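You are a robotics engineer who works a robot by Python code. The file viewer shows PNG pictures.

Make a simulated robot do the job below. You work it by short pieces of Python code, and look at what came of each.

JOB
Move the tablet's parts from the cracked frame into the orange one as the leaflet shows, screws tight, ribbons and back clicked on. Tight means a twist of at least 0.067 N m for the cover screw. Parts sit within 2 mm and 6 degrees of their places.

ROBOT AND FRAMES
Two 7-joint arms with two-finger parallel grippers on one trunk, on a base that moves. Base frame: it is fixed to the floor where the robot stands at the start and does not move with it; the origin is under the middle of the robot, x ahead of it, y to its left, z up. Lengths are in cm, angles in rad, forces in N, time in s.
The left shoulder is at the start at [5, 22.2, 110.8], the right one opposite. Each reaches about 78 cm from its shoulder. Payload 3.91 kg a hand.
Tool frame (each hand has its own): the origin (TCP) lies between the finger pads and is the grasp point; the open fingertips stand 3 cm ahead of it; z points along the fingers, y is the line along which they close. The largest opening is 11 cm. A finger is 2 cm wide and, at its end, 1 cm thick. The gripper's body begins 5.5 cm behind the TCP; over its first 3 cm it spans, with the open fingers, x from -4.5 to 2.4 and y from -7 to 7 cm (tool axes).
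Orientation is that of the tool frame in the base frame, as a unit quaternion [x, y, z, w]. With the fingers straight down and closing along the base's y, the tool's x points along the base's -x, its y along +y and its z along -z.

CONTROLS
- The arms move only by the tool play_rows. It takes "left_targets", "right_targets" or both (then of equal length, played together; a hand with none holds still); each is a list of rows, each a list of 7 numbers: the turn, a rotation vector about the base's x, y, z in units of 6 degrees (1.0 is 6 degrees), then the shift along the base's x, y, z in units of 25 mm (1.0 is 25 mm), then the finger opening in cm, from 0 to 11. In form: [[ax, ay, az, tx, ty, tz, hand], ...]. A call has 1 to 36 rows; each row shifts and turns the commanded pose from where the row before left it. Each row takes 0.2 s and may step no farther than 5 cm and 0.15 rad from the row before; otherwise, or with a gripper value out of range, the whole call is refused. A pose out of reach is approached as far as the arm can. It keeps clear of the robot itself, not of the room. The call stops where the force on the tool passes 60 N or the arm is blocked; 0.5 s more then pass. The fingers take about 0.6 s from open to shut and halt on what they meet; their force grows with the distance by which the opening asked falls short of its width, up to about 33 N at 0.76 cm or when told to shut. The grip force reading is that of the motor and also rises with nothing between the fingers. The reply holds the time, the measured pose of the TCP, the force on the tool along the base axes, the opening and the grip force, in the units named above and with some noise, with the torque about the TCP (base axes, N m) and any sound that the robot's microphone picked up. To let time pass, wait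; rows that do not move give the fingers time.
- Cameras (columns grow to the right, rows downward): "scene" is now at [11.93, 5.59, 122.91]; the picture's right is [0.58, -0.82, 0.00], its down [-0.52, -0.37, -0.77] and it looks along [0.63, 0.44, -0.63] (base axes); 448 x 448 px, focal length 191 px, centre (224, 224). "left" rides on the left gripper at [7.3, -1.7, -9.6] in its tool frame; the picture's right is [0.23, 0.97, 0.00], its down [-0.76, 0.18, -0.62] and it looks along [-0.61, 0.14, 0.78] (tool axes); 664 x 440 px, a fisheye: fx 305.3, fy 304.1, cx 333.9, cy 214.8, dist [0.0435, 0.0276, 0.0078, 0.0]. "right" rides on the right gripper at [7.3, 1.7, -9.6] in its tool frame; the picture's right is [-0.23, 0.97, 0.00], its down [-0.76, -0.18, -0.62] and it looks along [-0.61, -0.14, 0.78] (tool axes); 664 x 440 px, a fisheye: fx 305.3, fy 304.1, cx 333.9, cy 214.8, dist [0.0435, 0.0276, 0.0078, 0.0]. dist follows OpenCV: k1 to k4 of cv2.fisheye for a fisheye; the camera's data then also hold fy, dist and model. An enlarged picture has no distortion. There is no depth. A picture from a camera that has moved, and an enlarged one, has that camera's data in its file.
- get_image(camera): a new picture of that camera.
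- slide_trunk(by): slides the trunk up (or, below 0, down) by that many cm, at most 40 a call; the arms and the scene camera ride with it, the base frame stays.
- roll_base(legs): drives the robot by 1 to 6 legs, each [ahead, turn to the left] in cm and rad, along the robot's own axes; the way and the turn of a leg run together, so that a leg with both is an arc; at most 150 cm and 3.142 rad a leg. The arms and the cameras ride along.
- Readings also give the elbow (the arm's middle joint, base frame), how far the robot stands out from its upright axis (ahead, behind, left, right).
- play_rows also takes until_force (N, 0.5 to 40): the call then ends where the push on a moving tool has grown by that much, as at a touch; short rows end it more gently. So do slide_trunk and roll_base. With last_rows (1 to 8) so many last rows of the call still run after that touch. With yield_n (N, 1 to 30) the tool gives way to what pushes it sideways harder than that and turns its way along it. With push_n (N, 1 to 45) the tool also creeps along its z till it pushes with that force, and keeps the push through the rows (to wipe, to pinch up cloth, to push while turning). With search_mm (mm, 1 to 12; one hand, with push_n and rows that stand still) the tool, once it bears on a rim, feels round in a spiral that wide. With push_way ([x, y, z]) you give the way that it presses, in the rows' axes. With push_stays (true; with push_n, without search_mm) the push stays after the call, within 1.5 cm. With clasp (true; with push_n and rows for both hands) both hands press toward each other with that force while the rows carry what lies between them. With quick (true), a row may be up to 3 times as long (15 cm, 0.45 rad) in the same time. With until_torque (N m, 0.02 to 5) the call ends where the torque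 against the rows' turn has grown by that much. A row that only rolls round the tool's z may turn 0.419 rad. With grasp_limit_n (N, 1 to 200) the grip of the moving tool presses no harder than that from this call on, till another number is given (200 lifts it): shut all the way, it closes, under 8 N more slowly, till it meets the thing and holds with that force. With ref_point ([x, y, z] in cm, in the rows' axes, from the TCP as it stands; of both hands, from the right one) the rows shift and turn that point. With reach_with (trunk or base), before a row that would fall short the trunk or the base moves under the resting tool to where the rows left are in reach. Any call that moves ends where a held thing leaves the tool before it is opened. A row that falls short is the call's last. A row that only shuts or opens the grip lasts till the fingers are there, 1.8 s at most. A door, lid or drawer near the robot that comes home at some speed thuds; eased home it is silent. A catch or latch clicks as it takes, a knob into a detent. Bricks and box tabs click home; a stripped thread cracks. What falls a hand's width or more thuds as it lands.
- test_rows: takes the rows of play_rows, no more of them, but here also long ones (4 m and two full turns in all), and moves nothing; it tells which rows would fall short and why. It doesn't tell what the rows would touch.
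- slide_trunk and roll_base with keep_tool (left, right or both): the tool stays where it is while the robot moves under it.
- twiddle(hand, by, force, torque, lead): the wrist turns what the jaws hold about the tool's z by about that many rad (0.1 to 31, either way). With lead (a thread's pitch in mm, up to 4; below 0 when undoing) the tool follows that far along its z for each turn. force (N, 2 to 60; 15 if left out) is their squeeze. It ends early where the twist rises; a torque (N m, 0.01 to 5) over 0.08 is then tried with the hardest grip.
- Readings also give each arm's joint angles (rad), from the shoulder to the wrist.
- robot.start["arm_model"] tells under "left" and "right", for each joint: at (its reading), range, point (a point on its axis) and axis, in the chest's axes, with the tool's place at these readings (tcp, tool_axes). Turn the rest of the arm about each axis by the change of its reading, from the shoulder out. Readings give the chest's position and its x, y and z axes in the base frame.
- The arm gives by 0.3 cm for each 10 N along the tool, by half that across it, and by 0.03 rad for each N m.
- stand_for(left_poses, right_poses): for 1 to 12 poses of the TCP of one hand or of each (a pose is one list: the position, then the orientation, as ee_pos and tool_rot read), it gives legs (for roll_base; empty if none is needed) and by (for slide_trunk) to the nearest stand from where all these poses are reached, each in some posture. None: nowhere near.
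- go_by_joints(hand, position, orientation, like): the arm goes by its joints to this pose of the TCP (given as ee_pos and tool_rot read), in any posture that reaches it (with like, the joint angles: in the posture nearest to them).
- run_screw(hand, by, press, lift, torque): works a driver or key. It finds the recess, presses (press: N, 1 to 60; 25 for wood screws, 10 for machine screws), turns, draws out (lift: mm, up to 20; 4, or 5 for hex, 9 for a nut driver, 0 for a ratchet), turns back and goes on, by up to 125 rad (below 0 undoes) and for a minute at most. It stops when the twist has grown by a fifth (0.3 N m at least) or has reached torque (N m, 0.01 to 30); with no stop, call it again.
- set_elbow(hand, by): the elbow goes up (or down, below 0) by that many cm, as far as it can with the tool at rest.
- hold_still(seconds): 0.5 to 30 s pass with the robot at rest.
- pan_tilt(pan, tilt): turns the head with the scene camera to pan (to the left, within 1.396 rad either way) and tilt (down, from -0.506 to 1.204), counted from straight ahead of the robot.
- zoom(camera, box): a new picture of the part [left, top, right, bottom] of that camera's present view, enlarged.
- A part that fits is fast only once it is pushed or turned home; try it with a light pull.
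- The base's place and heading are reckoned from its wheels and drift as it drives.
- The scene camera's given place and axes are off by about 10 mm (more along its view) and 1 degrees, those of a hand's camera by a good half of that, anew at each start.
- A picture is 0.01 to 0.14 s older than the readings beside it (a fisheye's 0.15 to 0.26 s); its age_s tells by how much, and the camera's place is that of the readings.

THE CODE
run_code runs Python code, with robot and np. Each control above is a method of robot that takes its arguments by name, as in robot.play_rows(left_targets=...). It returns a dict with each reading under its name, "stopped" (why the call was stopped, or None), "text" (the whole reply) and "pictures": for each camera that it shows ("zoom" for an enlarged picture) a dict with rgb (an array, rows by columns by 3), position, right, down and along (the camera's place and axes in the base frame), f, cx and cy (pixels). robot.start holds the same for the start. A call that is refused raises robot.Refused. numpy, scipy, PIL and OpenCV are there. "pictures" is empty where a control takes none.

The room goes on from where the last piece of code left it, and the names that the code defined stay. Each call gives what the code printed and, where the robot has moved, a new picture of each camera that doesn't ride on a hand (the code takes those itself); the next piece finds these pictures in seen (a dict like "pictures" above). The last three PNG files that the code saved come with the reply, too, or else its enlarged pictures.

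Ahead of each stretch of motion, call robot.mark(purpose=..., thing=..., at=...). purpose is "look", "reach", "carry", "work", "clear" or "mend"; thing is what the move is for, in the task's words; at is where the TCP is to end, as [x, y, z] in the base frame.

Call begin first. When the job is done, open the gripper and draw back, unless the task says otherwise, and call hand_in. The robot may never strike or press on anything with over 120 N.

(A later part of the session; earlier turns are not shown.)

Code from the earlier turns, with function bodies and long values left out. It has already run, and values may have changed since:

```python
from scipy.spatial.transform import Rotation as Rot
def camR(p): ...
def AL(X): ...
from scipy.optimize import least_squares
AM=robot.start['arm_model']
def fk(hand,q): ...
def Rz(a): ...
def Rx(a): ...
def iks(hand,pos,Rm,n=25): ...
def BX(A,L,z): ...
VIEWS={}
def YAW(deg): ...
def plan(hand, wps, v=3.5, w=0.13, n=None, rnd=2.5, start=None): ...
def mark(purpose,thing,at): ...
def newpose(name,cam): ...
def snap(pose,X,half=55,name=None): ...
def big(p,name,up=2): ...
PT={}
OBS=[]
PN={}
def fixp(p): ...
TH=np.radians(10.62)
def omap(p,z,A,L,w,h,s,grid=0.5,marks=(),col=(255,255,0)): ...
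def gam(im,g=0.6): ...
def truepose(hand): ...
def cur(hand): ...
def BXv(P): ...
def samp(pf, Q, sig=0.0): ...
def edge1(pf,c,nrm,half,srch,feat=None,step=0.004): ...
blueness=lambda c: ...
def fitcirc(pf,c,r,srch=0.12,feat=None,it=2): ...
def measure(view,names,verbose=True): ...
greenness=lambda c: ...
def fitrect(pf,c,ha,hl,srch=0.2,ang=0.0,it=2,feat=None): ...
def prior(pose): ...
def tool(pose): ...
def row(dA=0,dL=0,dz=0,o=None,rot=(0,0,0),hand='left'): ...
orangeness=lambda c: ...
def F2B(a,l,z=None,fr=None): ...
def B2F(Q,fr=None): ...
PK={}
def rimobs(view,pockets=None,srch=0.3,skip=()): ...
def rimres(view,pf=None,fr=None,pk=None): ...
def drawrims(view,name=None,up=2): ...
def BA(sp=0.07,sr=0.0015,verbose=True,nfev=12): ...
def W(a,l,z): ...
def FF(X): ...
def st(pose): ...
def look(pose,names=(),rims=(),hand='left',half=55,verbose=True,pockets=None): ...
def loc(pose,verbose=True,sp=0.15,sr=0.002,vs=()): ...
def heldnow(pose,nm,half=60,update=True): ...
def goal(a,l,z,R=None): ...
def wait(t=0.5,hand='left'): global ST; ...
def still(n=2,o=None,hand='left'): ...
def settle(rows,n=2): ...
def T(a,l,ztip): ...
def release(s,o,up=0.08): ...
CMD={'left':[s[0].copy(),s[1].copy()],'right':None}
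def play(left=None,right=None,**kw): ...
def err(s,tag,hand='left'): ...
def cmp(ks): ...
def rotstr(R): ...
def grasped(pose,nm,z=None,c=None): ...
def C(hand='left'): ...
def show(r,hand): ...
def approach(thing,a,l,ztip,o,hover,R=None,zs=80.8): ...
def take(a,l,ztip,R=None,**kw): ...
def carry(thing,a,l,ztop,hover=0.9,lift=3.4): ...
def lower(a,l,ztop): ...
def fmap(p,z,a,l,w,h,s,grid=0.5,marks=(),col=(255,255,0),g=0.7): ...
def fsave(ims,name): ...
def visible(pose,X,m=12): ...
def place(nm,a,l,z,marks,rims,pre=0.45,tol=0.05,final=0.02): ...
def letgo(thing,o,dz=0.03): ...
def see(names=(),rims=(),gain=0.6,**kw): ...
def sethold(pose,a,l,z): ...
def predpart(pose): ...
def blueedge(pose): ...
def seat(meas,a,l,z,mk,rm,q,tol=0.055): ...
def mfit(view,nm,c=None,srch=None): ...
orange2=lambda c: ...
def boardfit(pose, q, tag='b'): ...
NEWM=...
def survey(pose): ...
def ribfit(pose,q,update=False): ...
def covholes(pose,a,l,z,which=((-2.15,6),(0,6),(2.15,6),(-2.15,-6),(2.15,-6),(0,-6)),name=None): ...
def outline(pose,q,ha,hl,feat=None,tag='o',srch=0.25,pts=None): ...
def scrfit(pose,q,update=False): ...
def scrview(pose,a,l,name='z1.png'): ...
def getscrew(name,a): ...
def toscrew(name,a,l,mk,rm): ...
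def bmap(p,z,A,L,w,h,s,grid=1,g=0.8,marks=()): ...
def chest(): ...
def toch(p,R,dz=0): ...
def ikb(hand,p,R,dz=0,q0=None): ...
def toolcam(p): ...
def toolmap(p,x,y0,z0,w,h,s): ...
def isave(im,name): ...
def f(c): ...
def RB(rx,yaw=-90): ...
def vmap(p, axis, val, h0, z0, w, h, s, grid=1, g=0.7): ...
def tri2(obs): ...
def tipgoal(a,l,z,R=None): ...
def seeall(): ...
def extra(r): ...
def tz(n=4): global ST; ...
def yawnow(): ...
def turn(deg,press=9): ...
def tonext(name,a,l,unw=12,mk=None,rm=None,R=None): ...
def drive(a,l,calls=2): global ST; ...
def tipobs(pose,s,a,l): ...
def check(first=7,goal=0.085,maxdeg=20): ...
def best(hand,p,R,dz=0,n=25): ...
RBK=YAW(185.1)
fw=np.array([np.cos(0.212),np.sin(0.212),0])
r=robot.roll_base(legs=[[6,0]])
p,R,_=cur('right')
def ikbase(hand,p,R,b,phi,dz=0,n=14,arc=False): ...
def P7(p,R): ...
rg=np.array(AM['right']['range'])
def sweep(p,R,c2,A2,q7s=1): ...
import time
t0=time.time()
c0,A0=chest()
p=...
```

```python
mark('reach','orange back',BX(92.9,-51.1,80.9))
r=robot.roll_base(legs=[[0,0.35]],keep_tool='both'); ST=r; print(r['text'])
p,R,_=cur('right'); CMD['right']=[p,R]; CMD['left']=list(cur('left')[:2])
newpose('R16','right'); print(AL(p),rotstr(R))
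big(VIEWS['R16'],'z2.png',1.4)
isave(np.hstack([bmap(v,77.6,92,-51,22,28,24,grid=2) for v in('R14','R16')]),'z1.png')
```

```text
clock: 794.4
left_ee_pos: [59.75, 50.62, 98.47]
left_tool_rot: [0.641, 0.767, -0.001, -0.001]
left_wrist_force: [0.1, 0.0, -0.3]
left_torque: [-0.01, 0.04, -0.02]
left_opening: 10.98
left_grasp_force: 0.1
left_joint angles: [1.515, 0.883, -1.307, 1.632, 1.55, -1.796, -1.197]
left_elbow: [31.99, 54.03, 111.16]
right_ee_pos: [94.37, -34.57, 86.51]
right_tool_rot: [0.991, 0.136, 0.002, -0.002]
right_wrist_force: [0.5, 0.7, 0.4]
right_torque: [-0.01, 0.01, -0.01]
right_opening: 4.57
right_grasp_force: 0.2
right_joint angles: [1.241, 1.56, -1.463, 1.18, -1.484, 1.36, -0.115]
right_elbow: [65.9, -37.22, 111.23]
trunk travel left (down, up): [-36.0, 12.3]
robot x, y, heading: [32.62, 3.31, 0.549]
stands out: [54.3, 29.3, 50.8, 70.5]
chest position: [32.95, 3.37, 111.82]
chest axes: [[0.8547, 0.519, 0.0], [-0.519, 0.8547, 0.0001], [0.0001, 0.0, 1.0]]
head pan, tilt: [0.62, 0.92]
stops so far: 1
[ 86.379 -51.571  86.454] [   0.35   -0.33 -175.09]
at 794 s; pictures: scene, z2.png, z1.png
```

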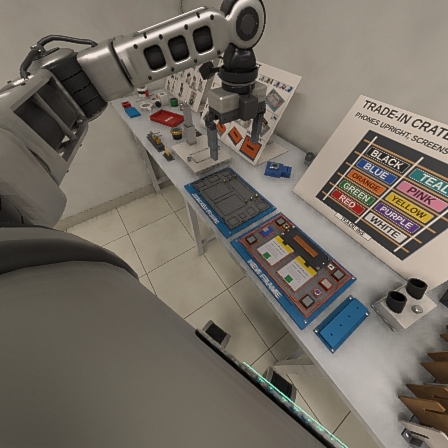

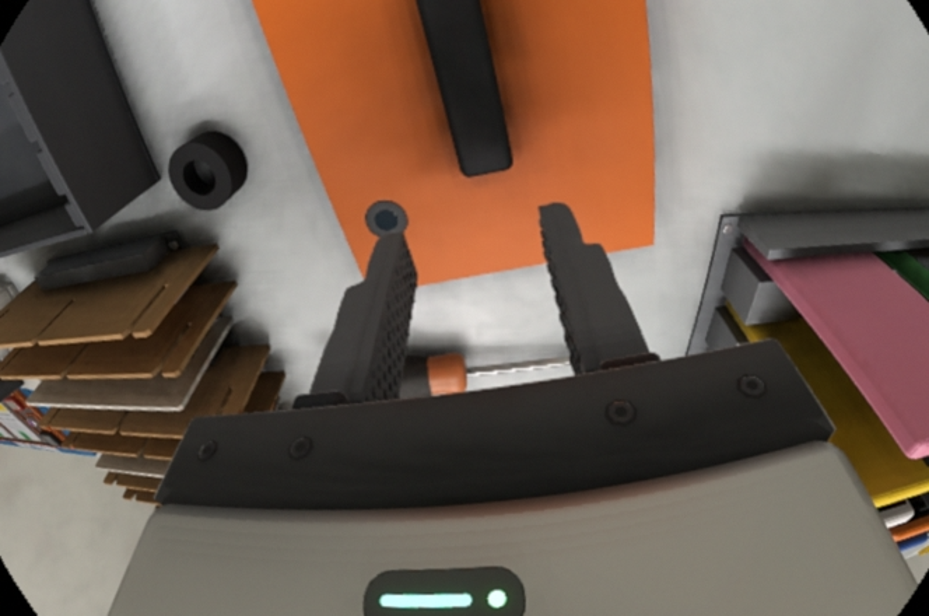

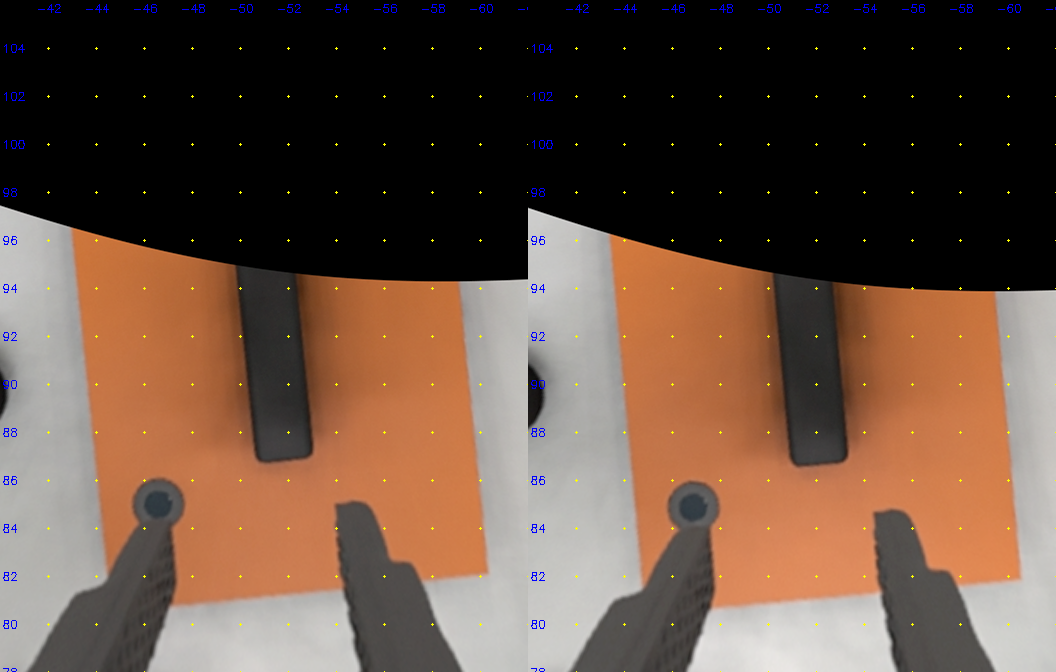

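```python
c=C('right'); RBK=YAW(185.0); g=BX(93.06,-51.6,82.6)
rr=plan('right',[(g+[0,0,2.0],RBK,None),(g,RBK,None)],start=c,v=2.2,rnd=1.8)
t=robot.test_rows(right_targets=rr+[row(dz=-1.8,hand='right')]); print(t['text'])
if 'every row is in reach' in t['text']:
    play(right=settle(rr,3)); print(ST['right_joint angles'],ST['chest position'])
    newpose('R17','right'); print(AL(tool('R17')[0]),rotstr(tool('R17')[1])); big(VIEWS['R17'],'z2.png',1.4)
    isave(np.hstack([bmap('R17',77.6,90,-51.6,20,22,32,grid=1),bmap('R17',78.6,90,-51.6,8,22,32,grid=1)]),'z1.png')
```

```text
every row is in reach
right t 796.3 tcp [ 24.25 -65.75  82.66] F [0.06, -0.17, 0.17] T [0.01, 0.0, 0.01] open 4.57 grip 0.2 stops so far: 1
[1.23, 1.216, -1.426, 0.646, -1.499, 1.374, -0.312] [32.99, 3.36, 111.03]
[ 92.939 -51.604  82.68 ] [  -0.01    0.08 -175.08]
at 796 s; pictures: scene, z2.png, z1.png
```

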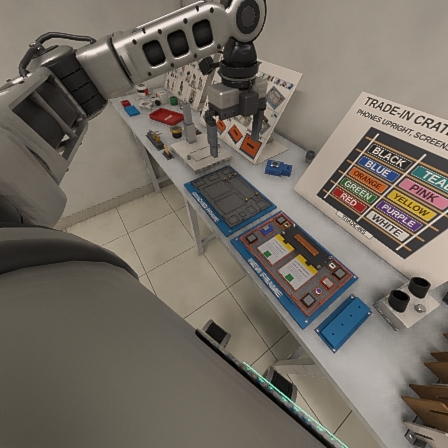

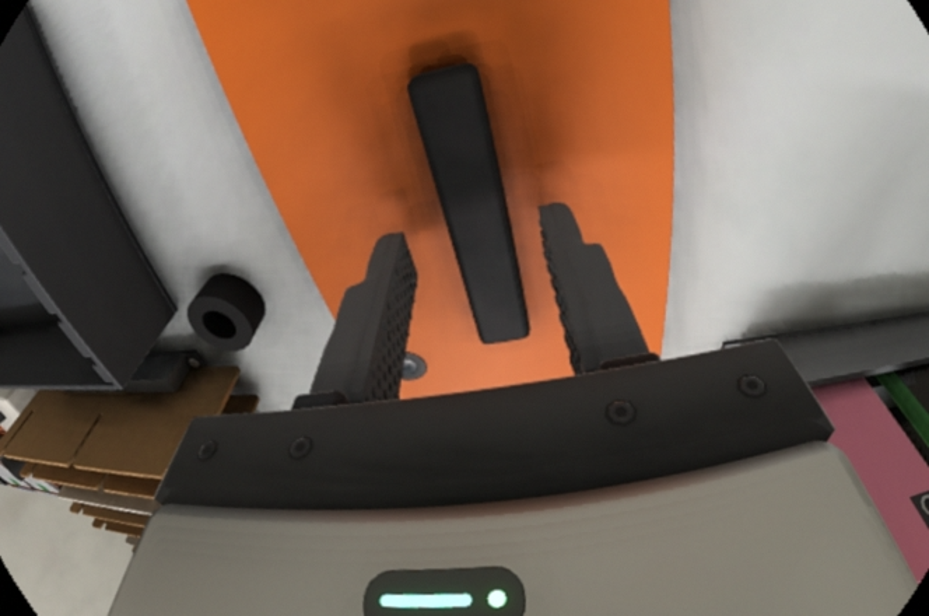

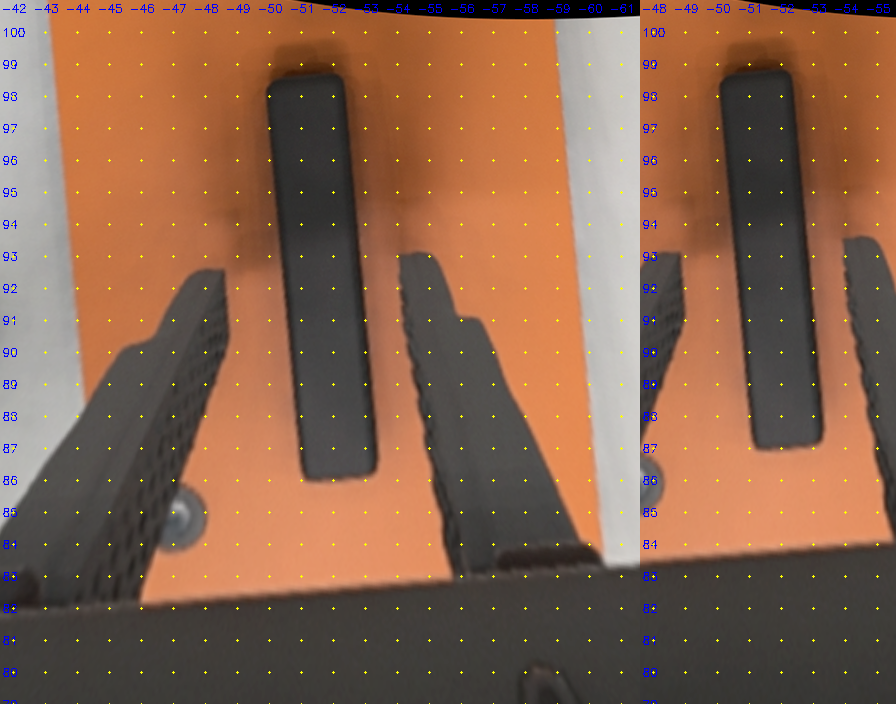

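```python
play(right=[row(dL=-0.05,dz=-0.8,hand='right'),row(dz=-0.65,hand='right'),row(dz=-0.35,hand='right')]+still(2,hand='right'))
print(AL(cur('right')[0]))
play(right=[row(o=0,hand='right')]+still(2,0,hand='right'))
newpose('R18','right'); print(AL(tool('R18')[0]),rotstr(tool('R18')[1])); big(VIEWS['R18'],'z2.png',1.4)
isave(np.hstack([bmap('R18',77.6,92,-51.6,20,18,36,grid=1)]),'z1.png')
```

```text
right t 797.4 tcp [ 24.08 -65.72  80.76] F [-0.1, -0.32, 0.33] T [-0.03, -0.01, -0.03] open 4.57 grip 0.1 stops so far: 1
[ 92.93  -51.598  80.887]
right t 798.6 tcp [ 24.08 -65.74  80.77] F [-0.05, 0.13, -0.14] T [0.02, -0.01, 0.0] open 2.33 grip 33.0 stops so far: 1
[ 92.939 -51.621  80.895] [   0.06    0.11 -175.01]
at 799 s; pictures: scene, z2.png, z1.png
```

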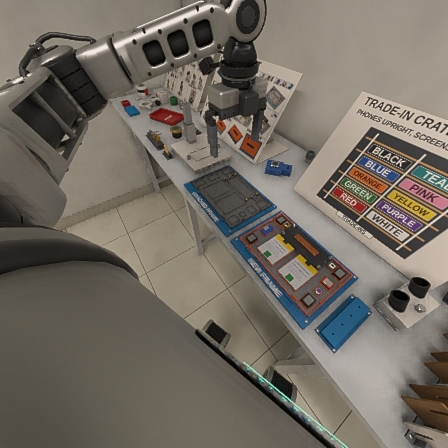

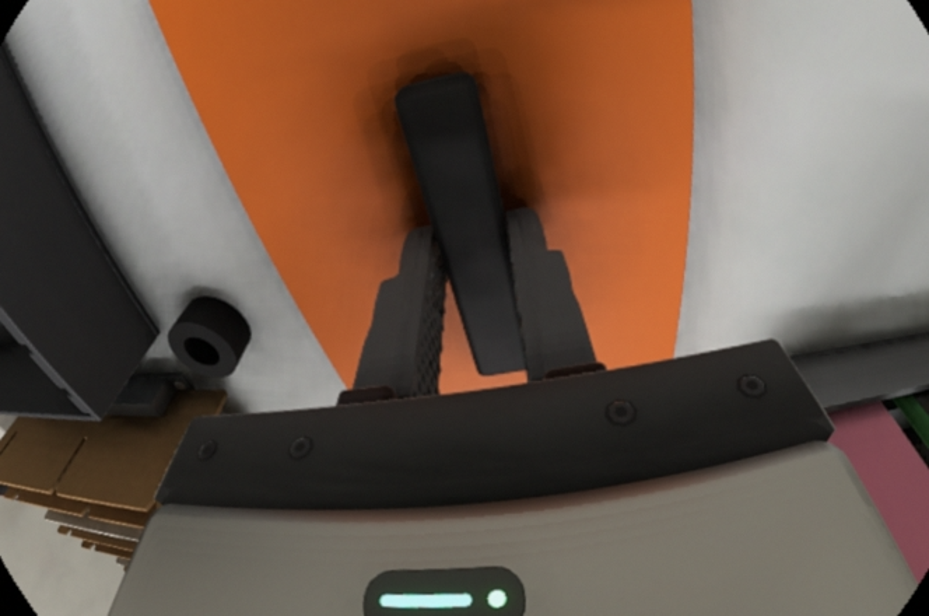

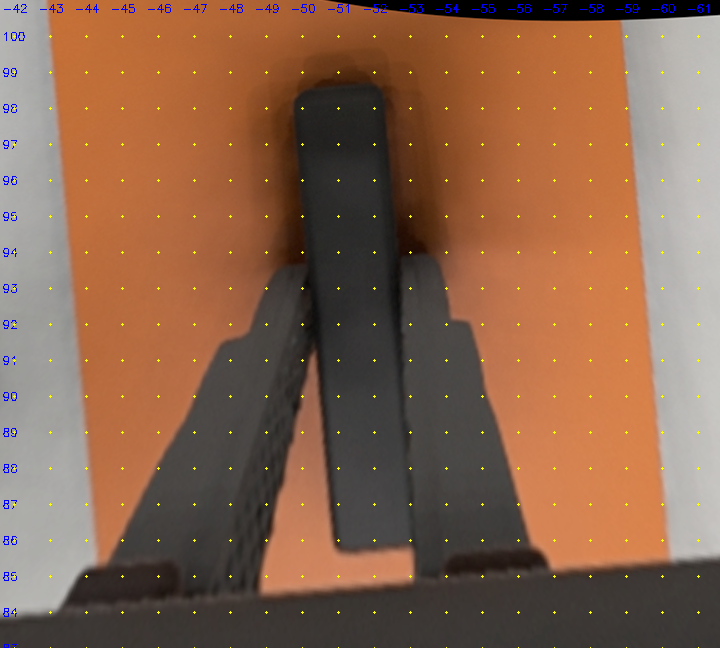

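```python
BKT=tool('R18')
c=C('right'); g=BX(90,-47.5,95)
mark('carry','orange back',W(0,0,82.3))
rr=plan('right',[(c[0]+[0,0,8],None,None),(g,None,None)],start=c,v=2.4,rnd=3)
t=robot.test_rows(right_targets=rr); print(t['text'])
play(right=settle(rr,2))
newpose('R19','right'); isave(np.hstack([VIEWS['R18']['rgb'],VIEWS['R19']['rgb']]),'z1.png')
if ST['right_opening']>2.1 and not ST['stopped']:
    r=robot.roll_base(legs=[[-13,0]]); ST=r; print(r['text'])
    p,R,_=cur('right'); CMD['right']=[p,R]; CMD['left']=list(cur('left')[:2]); print(AL(p),rotstr(R),FF(CMD['left'][0]))
    newpose('Lp','left'); big(VIEWS['Lp'],'z2.png',1.5)
```

```text
every row is in reach
right t 800.9 tcp [ 21.07 -61.72  95.03] F [-0.1, -0.19, -0.61] T [0.0, 0.0, 0.0] open 2.33 grip 32.8 stops so far: 1
clock: 802.5
left_ee_pos: [48.35, 43.95, 98.51]
left_tool_rot: [0.64, 0.768, -0.001, -0.001]
left_wrist_force: [-0.1, -0.2, 0.9]
left_torque: [-0.02, -0.01, 0.0]
left_opening: 10.98
left_grasp_force: 0.0
left_joint angles: [1.525, 0.88, -1.299, 1.627, 1.557, -1.813, -1.196]
left_elbow: [20.53, 47.16, 110.67]
right_ee_pos: [85.95, -36.77, 95.04]
right_tool_rot: [0.991, 0.137, -0.001, 0.0]
right_wrist_force: [-0.3, 0.4, -0.8]
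right_torque: [0.0, 0.01, 0.0]
right_opening: 2.33
right_grasp_force: 33.1
right_joint angles: [1.466, 1.443, -1.34, 1.147, -1.635, 1.684, -0.026]
right_elbow: [57.72, -41.75, 111.03]
trunk travel left (down, up): [-35.3, 13.0]
robot x, y, heading: [21.59, -3.63, 0.548]
stands out: [54.3, 29.3, 50.8, 67.9]
chest position: [21.67, -3.42, 111.14]
chest axes: [[0.8537, 0.5208, 0.0002], [-0.5208, 0.8537, 0.0002], [-0.0001, -0.0002, 1.0]]
head pan, tilt: [0.62, 0.92]
stops so far: 1
[ 77.399 -52.058  95.028] [  -0.      0.14 -175.  ] [-13.211  19.919  98.556]
at 802 s; pictures: scene, z1.png, z2.png
```

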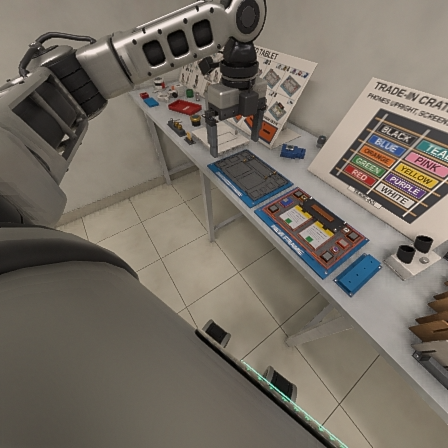

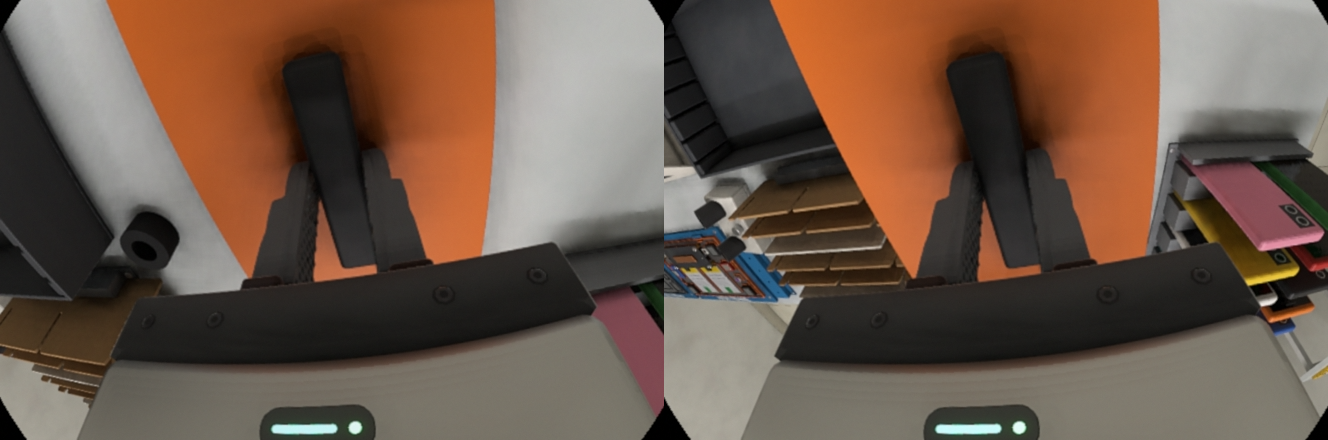

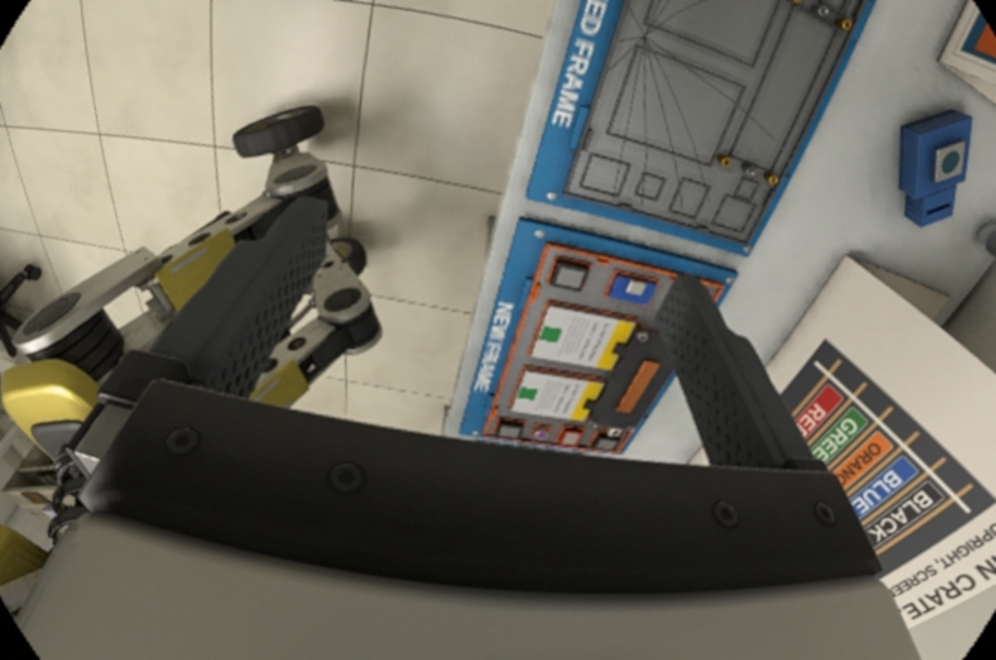

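```python
print({k:FF(v).round(2).tolist() for k,v in PT.items()})
newpose('Lq','left'); snap('Lq',W(0,3,77),90,'Lqz'); newpose('Sq','scene'); snap('Sq',W(0,0,77),60,'Sqz')
mm=[(*FF(PT[k])[:2],0.3) for k in('nFR','nNR','nFL','nNL')]
isave(np.vstack([fmap('Lqz',PT['nNL'][2],0,0,30,21,32,grid=2,marks=mm),fmap('Sqz',PT['nNL'][2],0,0,30,21,32,grid=2,marks=mm)]),'z1.png')
```

```text
{'spNL': [-5.51, 37.8, 77.94], 'spFL': [5.5, 37.81, 77.94], 'spFR': [5.49, 18.2, 77.94], 'spNR': [-5.51, 18.2, 77.94], 'gL': [-5.26, 31.81, 77.74], 'gR': [-5.26, 24.21, 77.74], 'pur': [-2.01, 18.3, 77.82], 'red': [1.29, 18.3, 77.84], 'goldlens': [5.5, 35.61, 78.09], 'whlens': [5.49, 20.4, 77.99], 'oNL': [-8.61, 40.42, 76.73], 'oNR': [-8.61, 15.59, 76.73], 'oFL': [8.6, 40.42, 76.73], 'oFR': [8.59, 15.6, 76.73], 'nNL': [-8.6, 12.41, 76.73], 'nNR': [-8.61, -12.41, 76.73], 'nFL': [8.58, 12.41, 76.74], 'nFR': [8.58, -12.4, 76.73], 'bluec': [-0.0, 38.12, 77.87], 'blue': [-0.0, 37.7, 77.57], 'ribR': [12.6, 10.0, 76.19], 'ribL': [12.5, 14.42, 76.19], 'NgL': [-5.32, 3.79, 77.74], 'NgR': [-5.23, -3.8, 77.74], 'Ngoldlens': [5.51, 7.64, 78.09], 'Nwhlens': [5.56, -7.62, 77.99], 'Npur': [-2.05, -9.72, 77.82], 'Nred': [1.26, -9.66, 77.84], 'NspNL': [-5.54, 9.81, 77.94], 'NspFL': [5.47, 9.82, 77.94], 'NspFR': [5.46, -9.83, 77.94], 'NspNR': [-5.5, -9.77, 77.94], 'scr': [2.7, -17.0, 77.64]}
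at 802 s; pictures: z1.png
```

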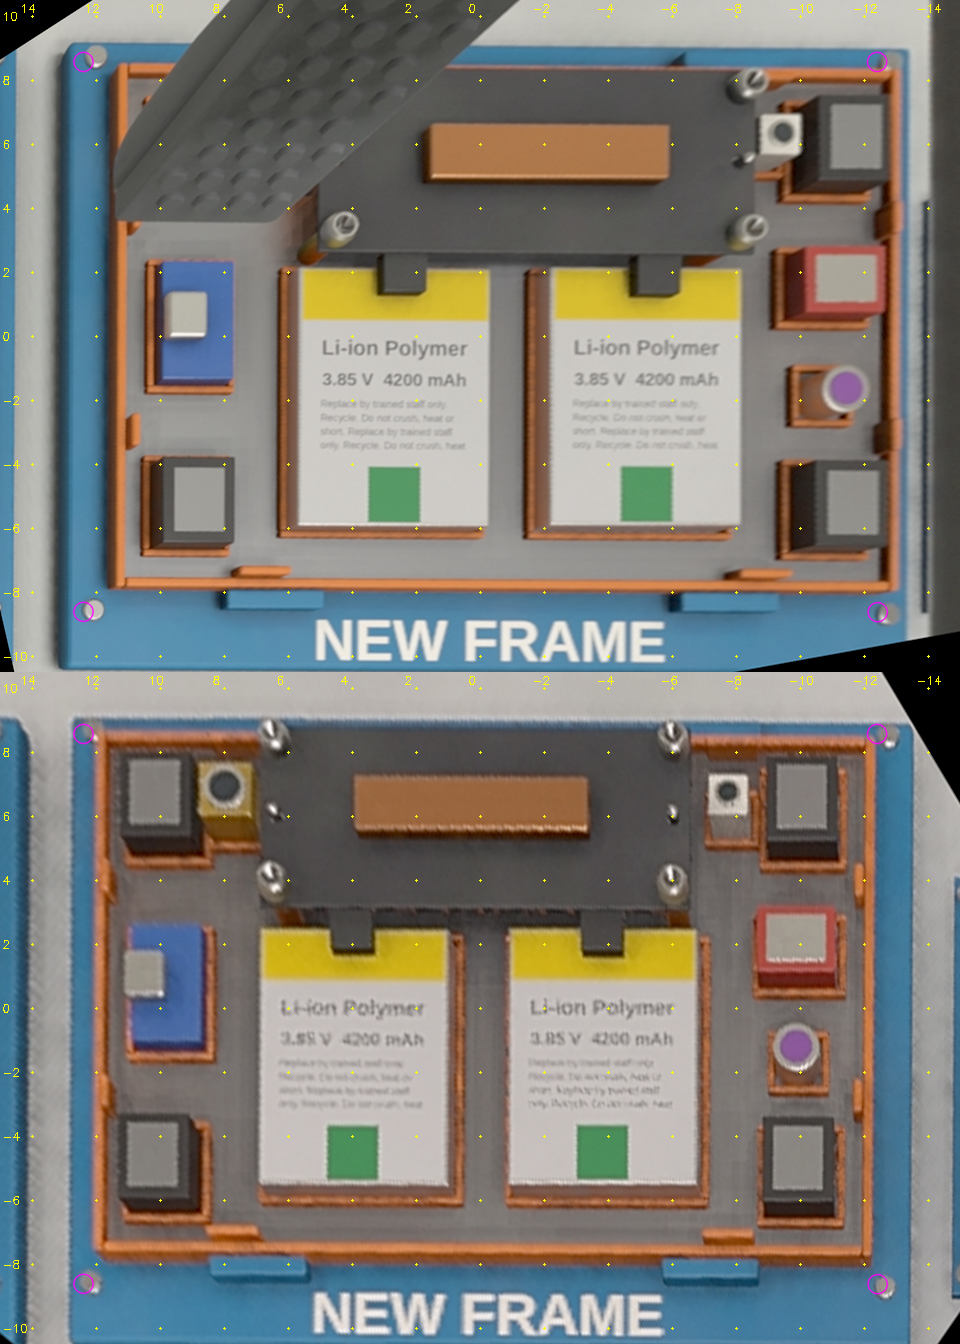

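```python
def locate(pose,cam,names,init,half=None,sp=0.4,sr=0.006,verbose=True):
    newpose(pose,cam); PN[pose]=prior(pose)+init; half=half or (37 if cam=='scene' else 55)
    for nm in names: snap(pose,PT[nm],half,pose+nm)
    for it in range(3):
        for nm in names: measure(pose+nm,[nm],verbose=False)
        obs=[o for o in OBS if VIEWS[o[0]]['pose']==pose]; pr=prior(pose)+init
        def f(d):
            PN[pose]=d; res=[(d-pr)/np.array([sp]*3+[sr]*3)]
            for v,nm,u,w in obs:
                pf=fixp(VIEWS[v]); c=(PT[nm]-pf['position'])@camR(pf); res.append((c[:2]-(np.array([u,w])-[pf['cx'],pf['cy']])/pf['f']*c[2])/0.015)
            return np.concatenate(res)
        s=least_squares(f,PN[pose],loss='soft_l1',f_scale=1.5,x_scale=[1,1,1,.05,.05,.05]); PN[pose]=s.x
    if verbose: print(pose,[(o[1],(s.fun[6+2*i:8+2*i]*0.015).round(2).tolist()) for i,o in enumerate(obs)],'d',AL((s.x-prior(pose))[:3]).round(2),np.degrees((s.x-prior(pose))[3:]).round(2))
    return s.x-prior(pose)
i0=np.r_[BX(-0.03,0.32,0),0,0,0]
dL_=locate('La','left',['nNL','nNR','nFL','oNR','oFR','NgL','NgR','NspNL','NspNR','Nred'],i0)
dS_=locate('Sa','scene',['nNL','nNR','nFL','nFR','oNR','oFR','oNL','oFL'],i0)
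snap('Sa',W(0,0,77),55,'Saz'); snap('La',W(0,3,77),90,'Laz')
for pose in('La','Sa'):
    out=[]
    for k in NEWM:
        snap(pose,PT[k],37 if pose=='Sa' else 55,pose+'v'+k); f=mfit(pose+'v'+k,k)
        if f is not None: out.append('%s %s'%(k,FF(BXv(f[0]))[:2].round(2)))
    print(pose,' | '.join(out))
print({k:np.round(v,2).tolist() for k,v in PK.items()})
isave(np.vstack([fmap('Laz',77.33,0,0,28,19,36,grid=2,marks=[(0,0,7.9,11.9)]),fmap('Saz',77.33,0,0,28,19,36,grid=2,marks=[(0,0,7.9,11.9)])]),'z1.png')
```

```text
La [('nNL', [0.01, -0.01]), ('nNR', [-0.0, -0.0]), ('nFL', [-0.0, -0.01]), ('oNR', [0.0, -0.0]), ('oFR', [-0.0, 0.01]), ('NgL', [-0.03, 0.02]), ('NgR', [-0.0, -0.0]), ('NspNL', [0.0, 0.01]), ('NspNR', [0.02, -0.0]), ('Nred', [0.0, 0.0])] d [-0.11  0.2  -0.12] [-0.1   0.07  0.32]
Sa [('nNL', [0.0, -0.01]), ('nNR', [0.01, 0.0]), ('nFL', [-0.01, 0.01]), ('nFR', [-0.0, -0.01]), ('oNR', [-0.0, 0.0]), ('oFR', [-0.01, -0.0]), ('oNL', [-0.01, 0.0]), ('oFL', [0.02, -0.01])] d [ 0.12  0.05 -0.05] [ 0.   -0.03  0.35]
La NgL [-5.3   3.83] | NgR [-5.22 -3.8 ] | Ngoldlens [5.53 7.68] | Nwhlens [ 5.53 -7.57] | Npur [-2.05 -9.69] | Nred [ 1.26 -9.66] | NspNL [-5.54  9.82] | NspFL [5.38 9.76] | NspFR [ 5.43 -9.79] | NspNR [-5.52 -9.78]
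Sa NgL [-5.31  3.83] | NgR [-5.25 -3.79] | Ngoldlens [5.5  7.64] | Nwhlens [ 5.54 -7.59] | Npur [-2.04 -9.69] | Nred [ 1.24 -9.67] | NspNL [-5.55  9.83] | NspFL [5.47 9.84] | NspFR [ 5.45 -9.83] | NspNR [-5.53 -9.78]
{'spNL': [-5.5, 9.8, 1.44, 1.24], 'spFL': [5.5, 9.8, 1.44, 1.24], 'spFR': [5.5, -9.8, 1.44, 1.24], 'spNR': [-5.5, -9.8, 1.44, 1.24], 'gold': [5.5, 7.6, 0.94, 0.94], 'white': [5.5, -7.6, 0.74, 0.74], 'red': [1.3, -9.7, 1.14, 1.34], 'pur': [-2.0, -9.7, 0.84, 0.84], 'blue': [0.0, 9.7, 1.94, 1.24], 'batL': [-2.3, 3.8, 4.04, 3.04], 'batR': [-2.3, -3.8, 4.04, 3.04], 'board': [4.8, 0.0, 1.94, 5.64]}
at 802 s; pictures: z1.png
```

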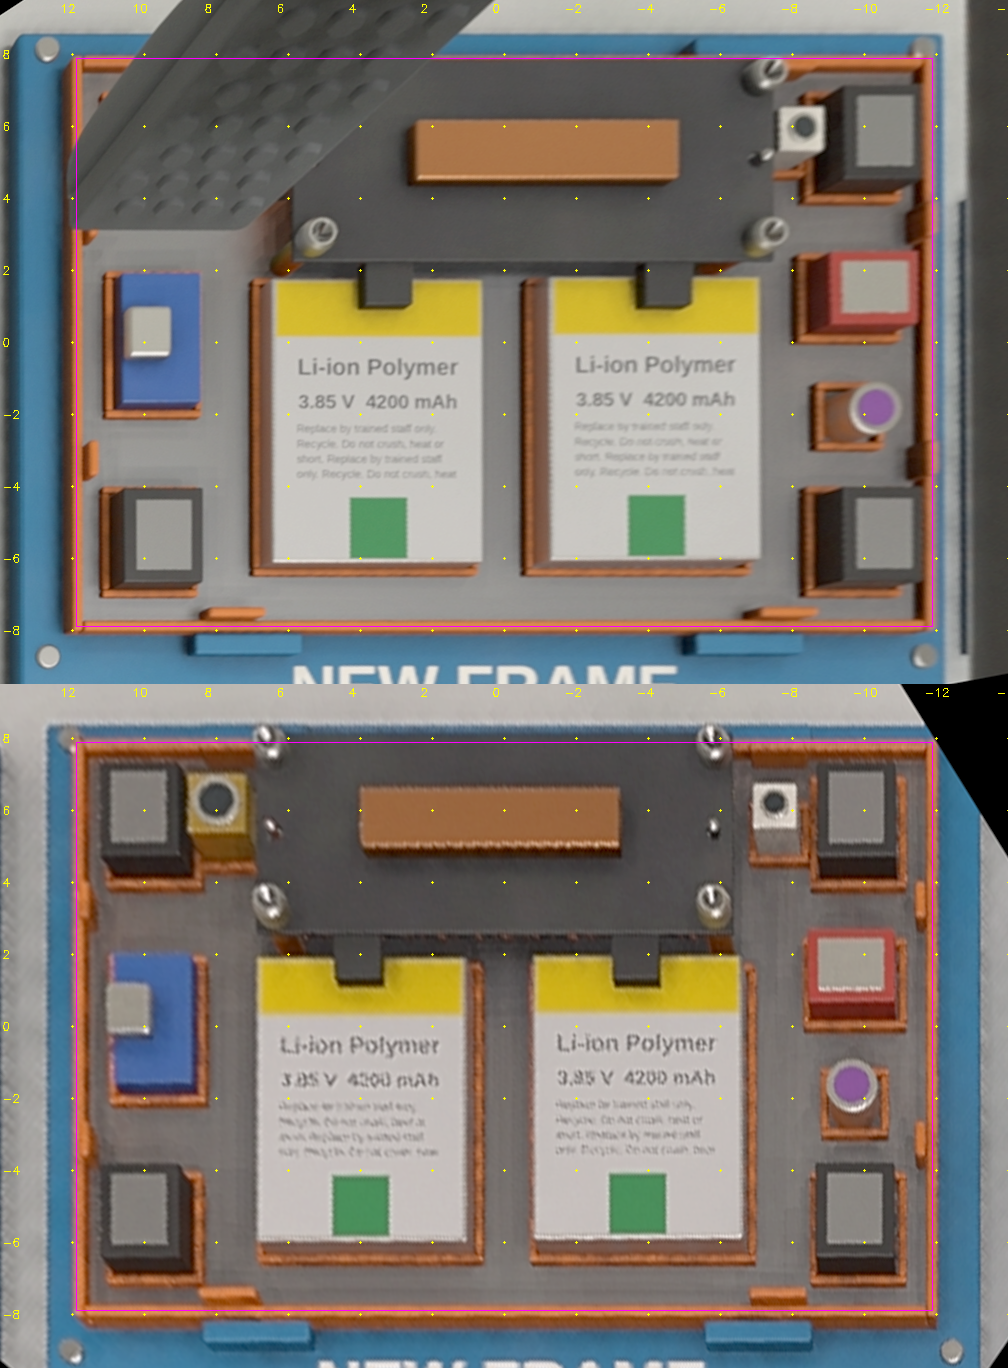

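```python
c=C('right'); RPL=YAW(89.66); gP=W(0.05,-0.3,84.3)
wps=[(BX(71,-30,95),YAW(160),None),(BX(67.5,-4,92.5),YAW(108),None),(gP+[0,0,3.7],RPL,None),(gP,RPL,None)]
rr=plan('right',wps,start=c,v=3.4,w=0.12,rnd=4)
t=robot.test_rows(right_targets=rr+[row(dz=-1.5,hand='right')]*2); print(len(rr),t['text'])
if 'every row is in reach' in t['text']:
    mark('carry','orange back',W(0.05,-0.3,82.3))
    play(right=settle(rr,3)); print(ST['right_joint angles'],ST['chest position'])
    newpose('R20','right'); print(FF(tool('R20')[0]),rotstr(tool('R20')[1])); big(VIEWS['R20'],'z2.png',1.2)
    newpose('Lp','left'); big(VIEWS['Lp'],'z1.png',1.5)
```

```text
23 every row is in reach
right t 807.7 tcp [ 0.4  -0.3  84.19] F [0.24, 0.05, -1.39] T [0.0, 0.0, 0.02] open 2.33 grip 32.9 stops so far: 1
[1.386, -0.044, -1.503, 0.885, -1.765, 1.513, 2.861] [21.59, -3.53, 110.42]
[ 0.203 -0.248 84.117] [-0.16 -0.24 89.93]
at 808 s; pictures: scene, z2.png, z1.png
```

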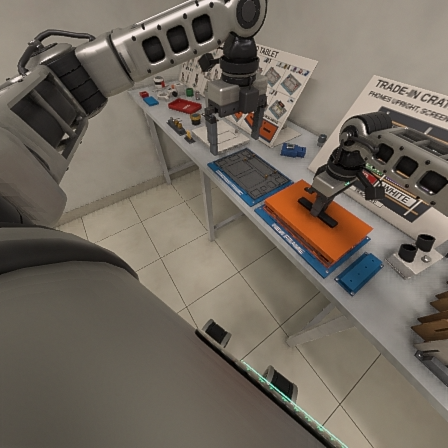

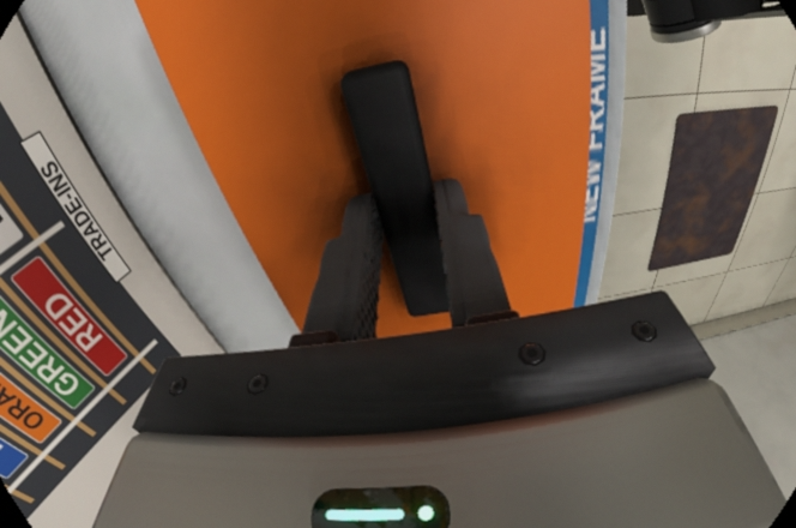

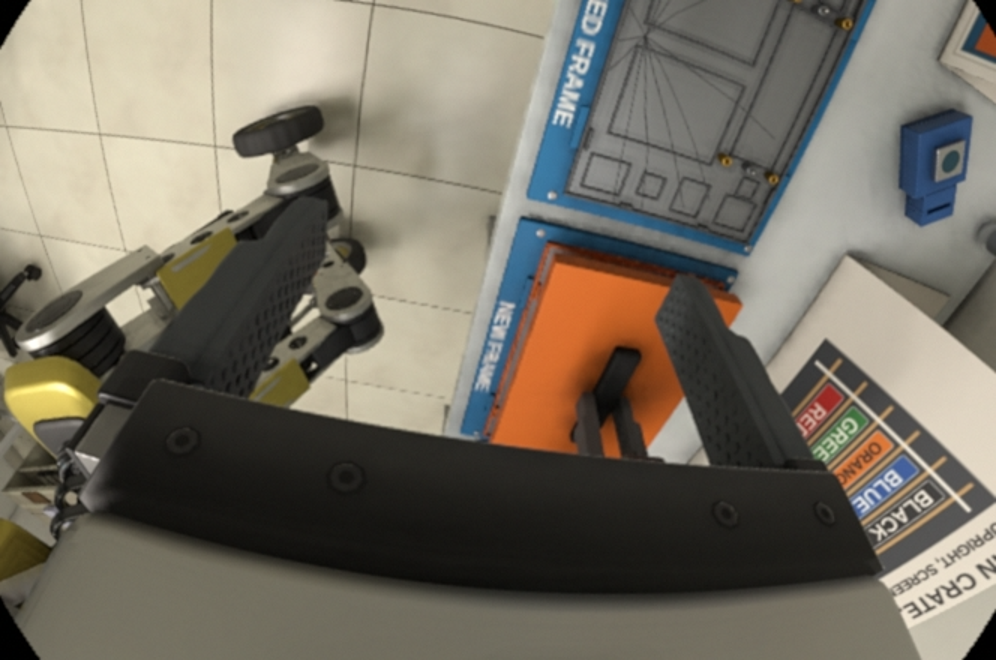

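```python
NB=[0]
def views():
    global dL_,dS_
    NB[0]+=1; lp,sp_='Lb%d'%NB[0],'Sb%d'%NB[0]
    dL_=locate(lp,'left',['nNL','nNR','nFL','oNR','oFR'],dL_*np.array([1,1,1,1,1,1]),sp=0.15,sr=0.003,verbose=False)
    dS_=locate(sp_,'scene',['nNL','nNR','oNR','oFR','oNL','oFL'],dS_,sp=0.15,sr=0.003,verbose=False)
    snap(lp,W(0,3,79),100,lp+'z'); snap(lp,W(-5,10,79),55,lp+'c'); snap(sp_,W(0,0,79),62,sp_+'z'); snap(sp_,W(-6,-8,79),37,sp_+'r'); snap(sp_,W(-3,9,79),37,sp_+'l')
    return lp,sp_
lp,sp_=views()
big(VIEWS[lp+'z'],'z1.png',1.4); big(VIEWS[sp_+'z'],'z2.png',2)
isave(np.vstack([fmap(lp+'z',80.8,0,0,28,19,36,grid=2,marks=[(0,0,7.9,11.9)]),fmap(sp_+'z',80.8,0,0,28,19,36,grid=2,marks=[(0,0,7.9,11.9)])]),'z3.png')
```

```text
at 808 s; pictures: z1.png, z2.png, z3.png
```

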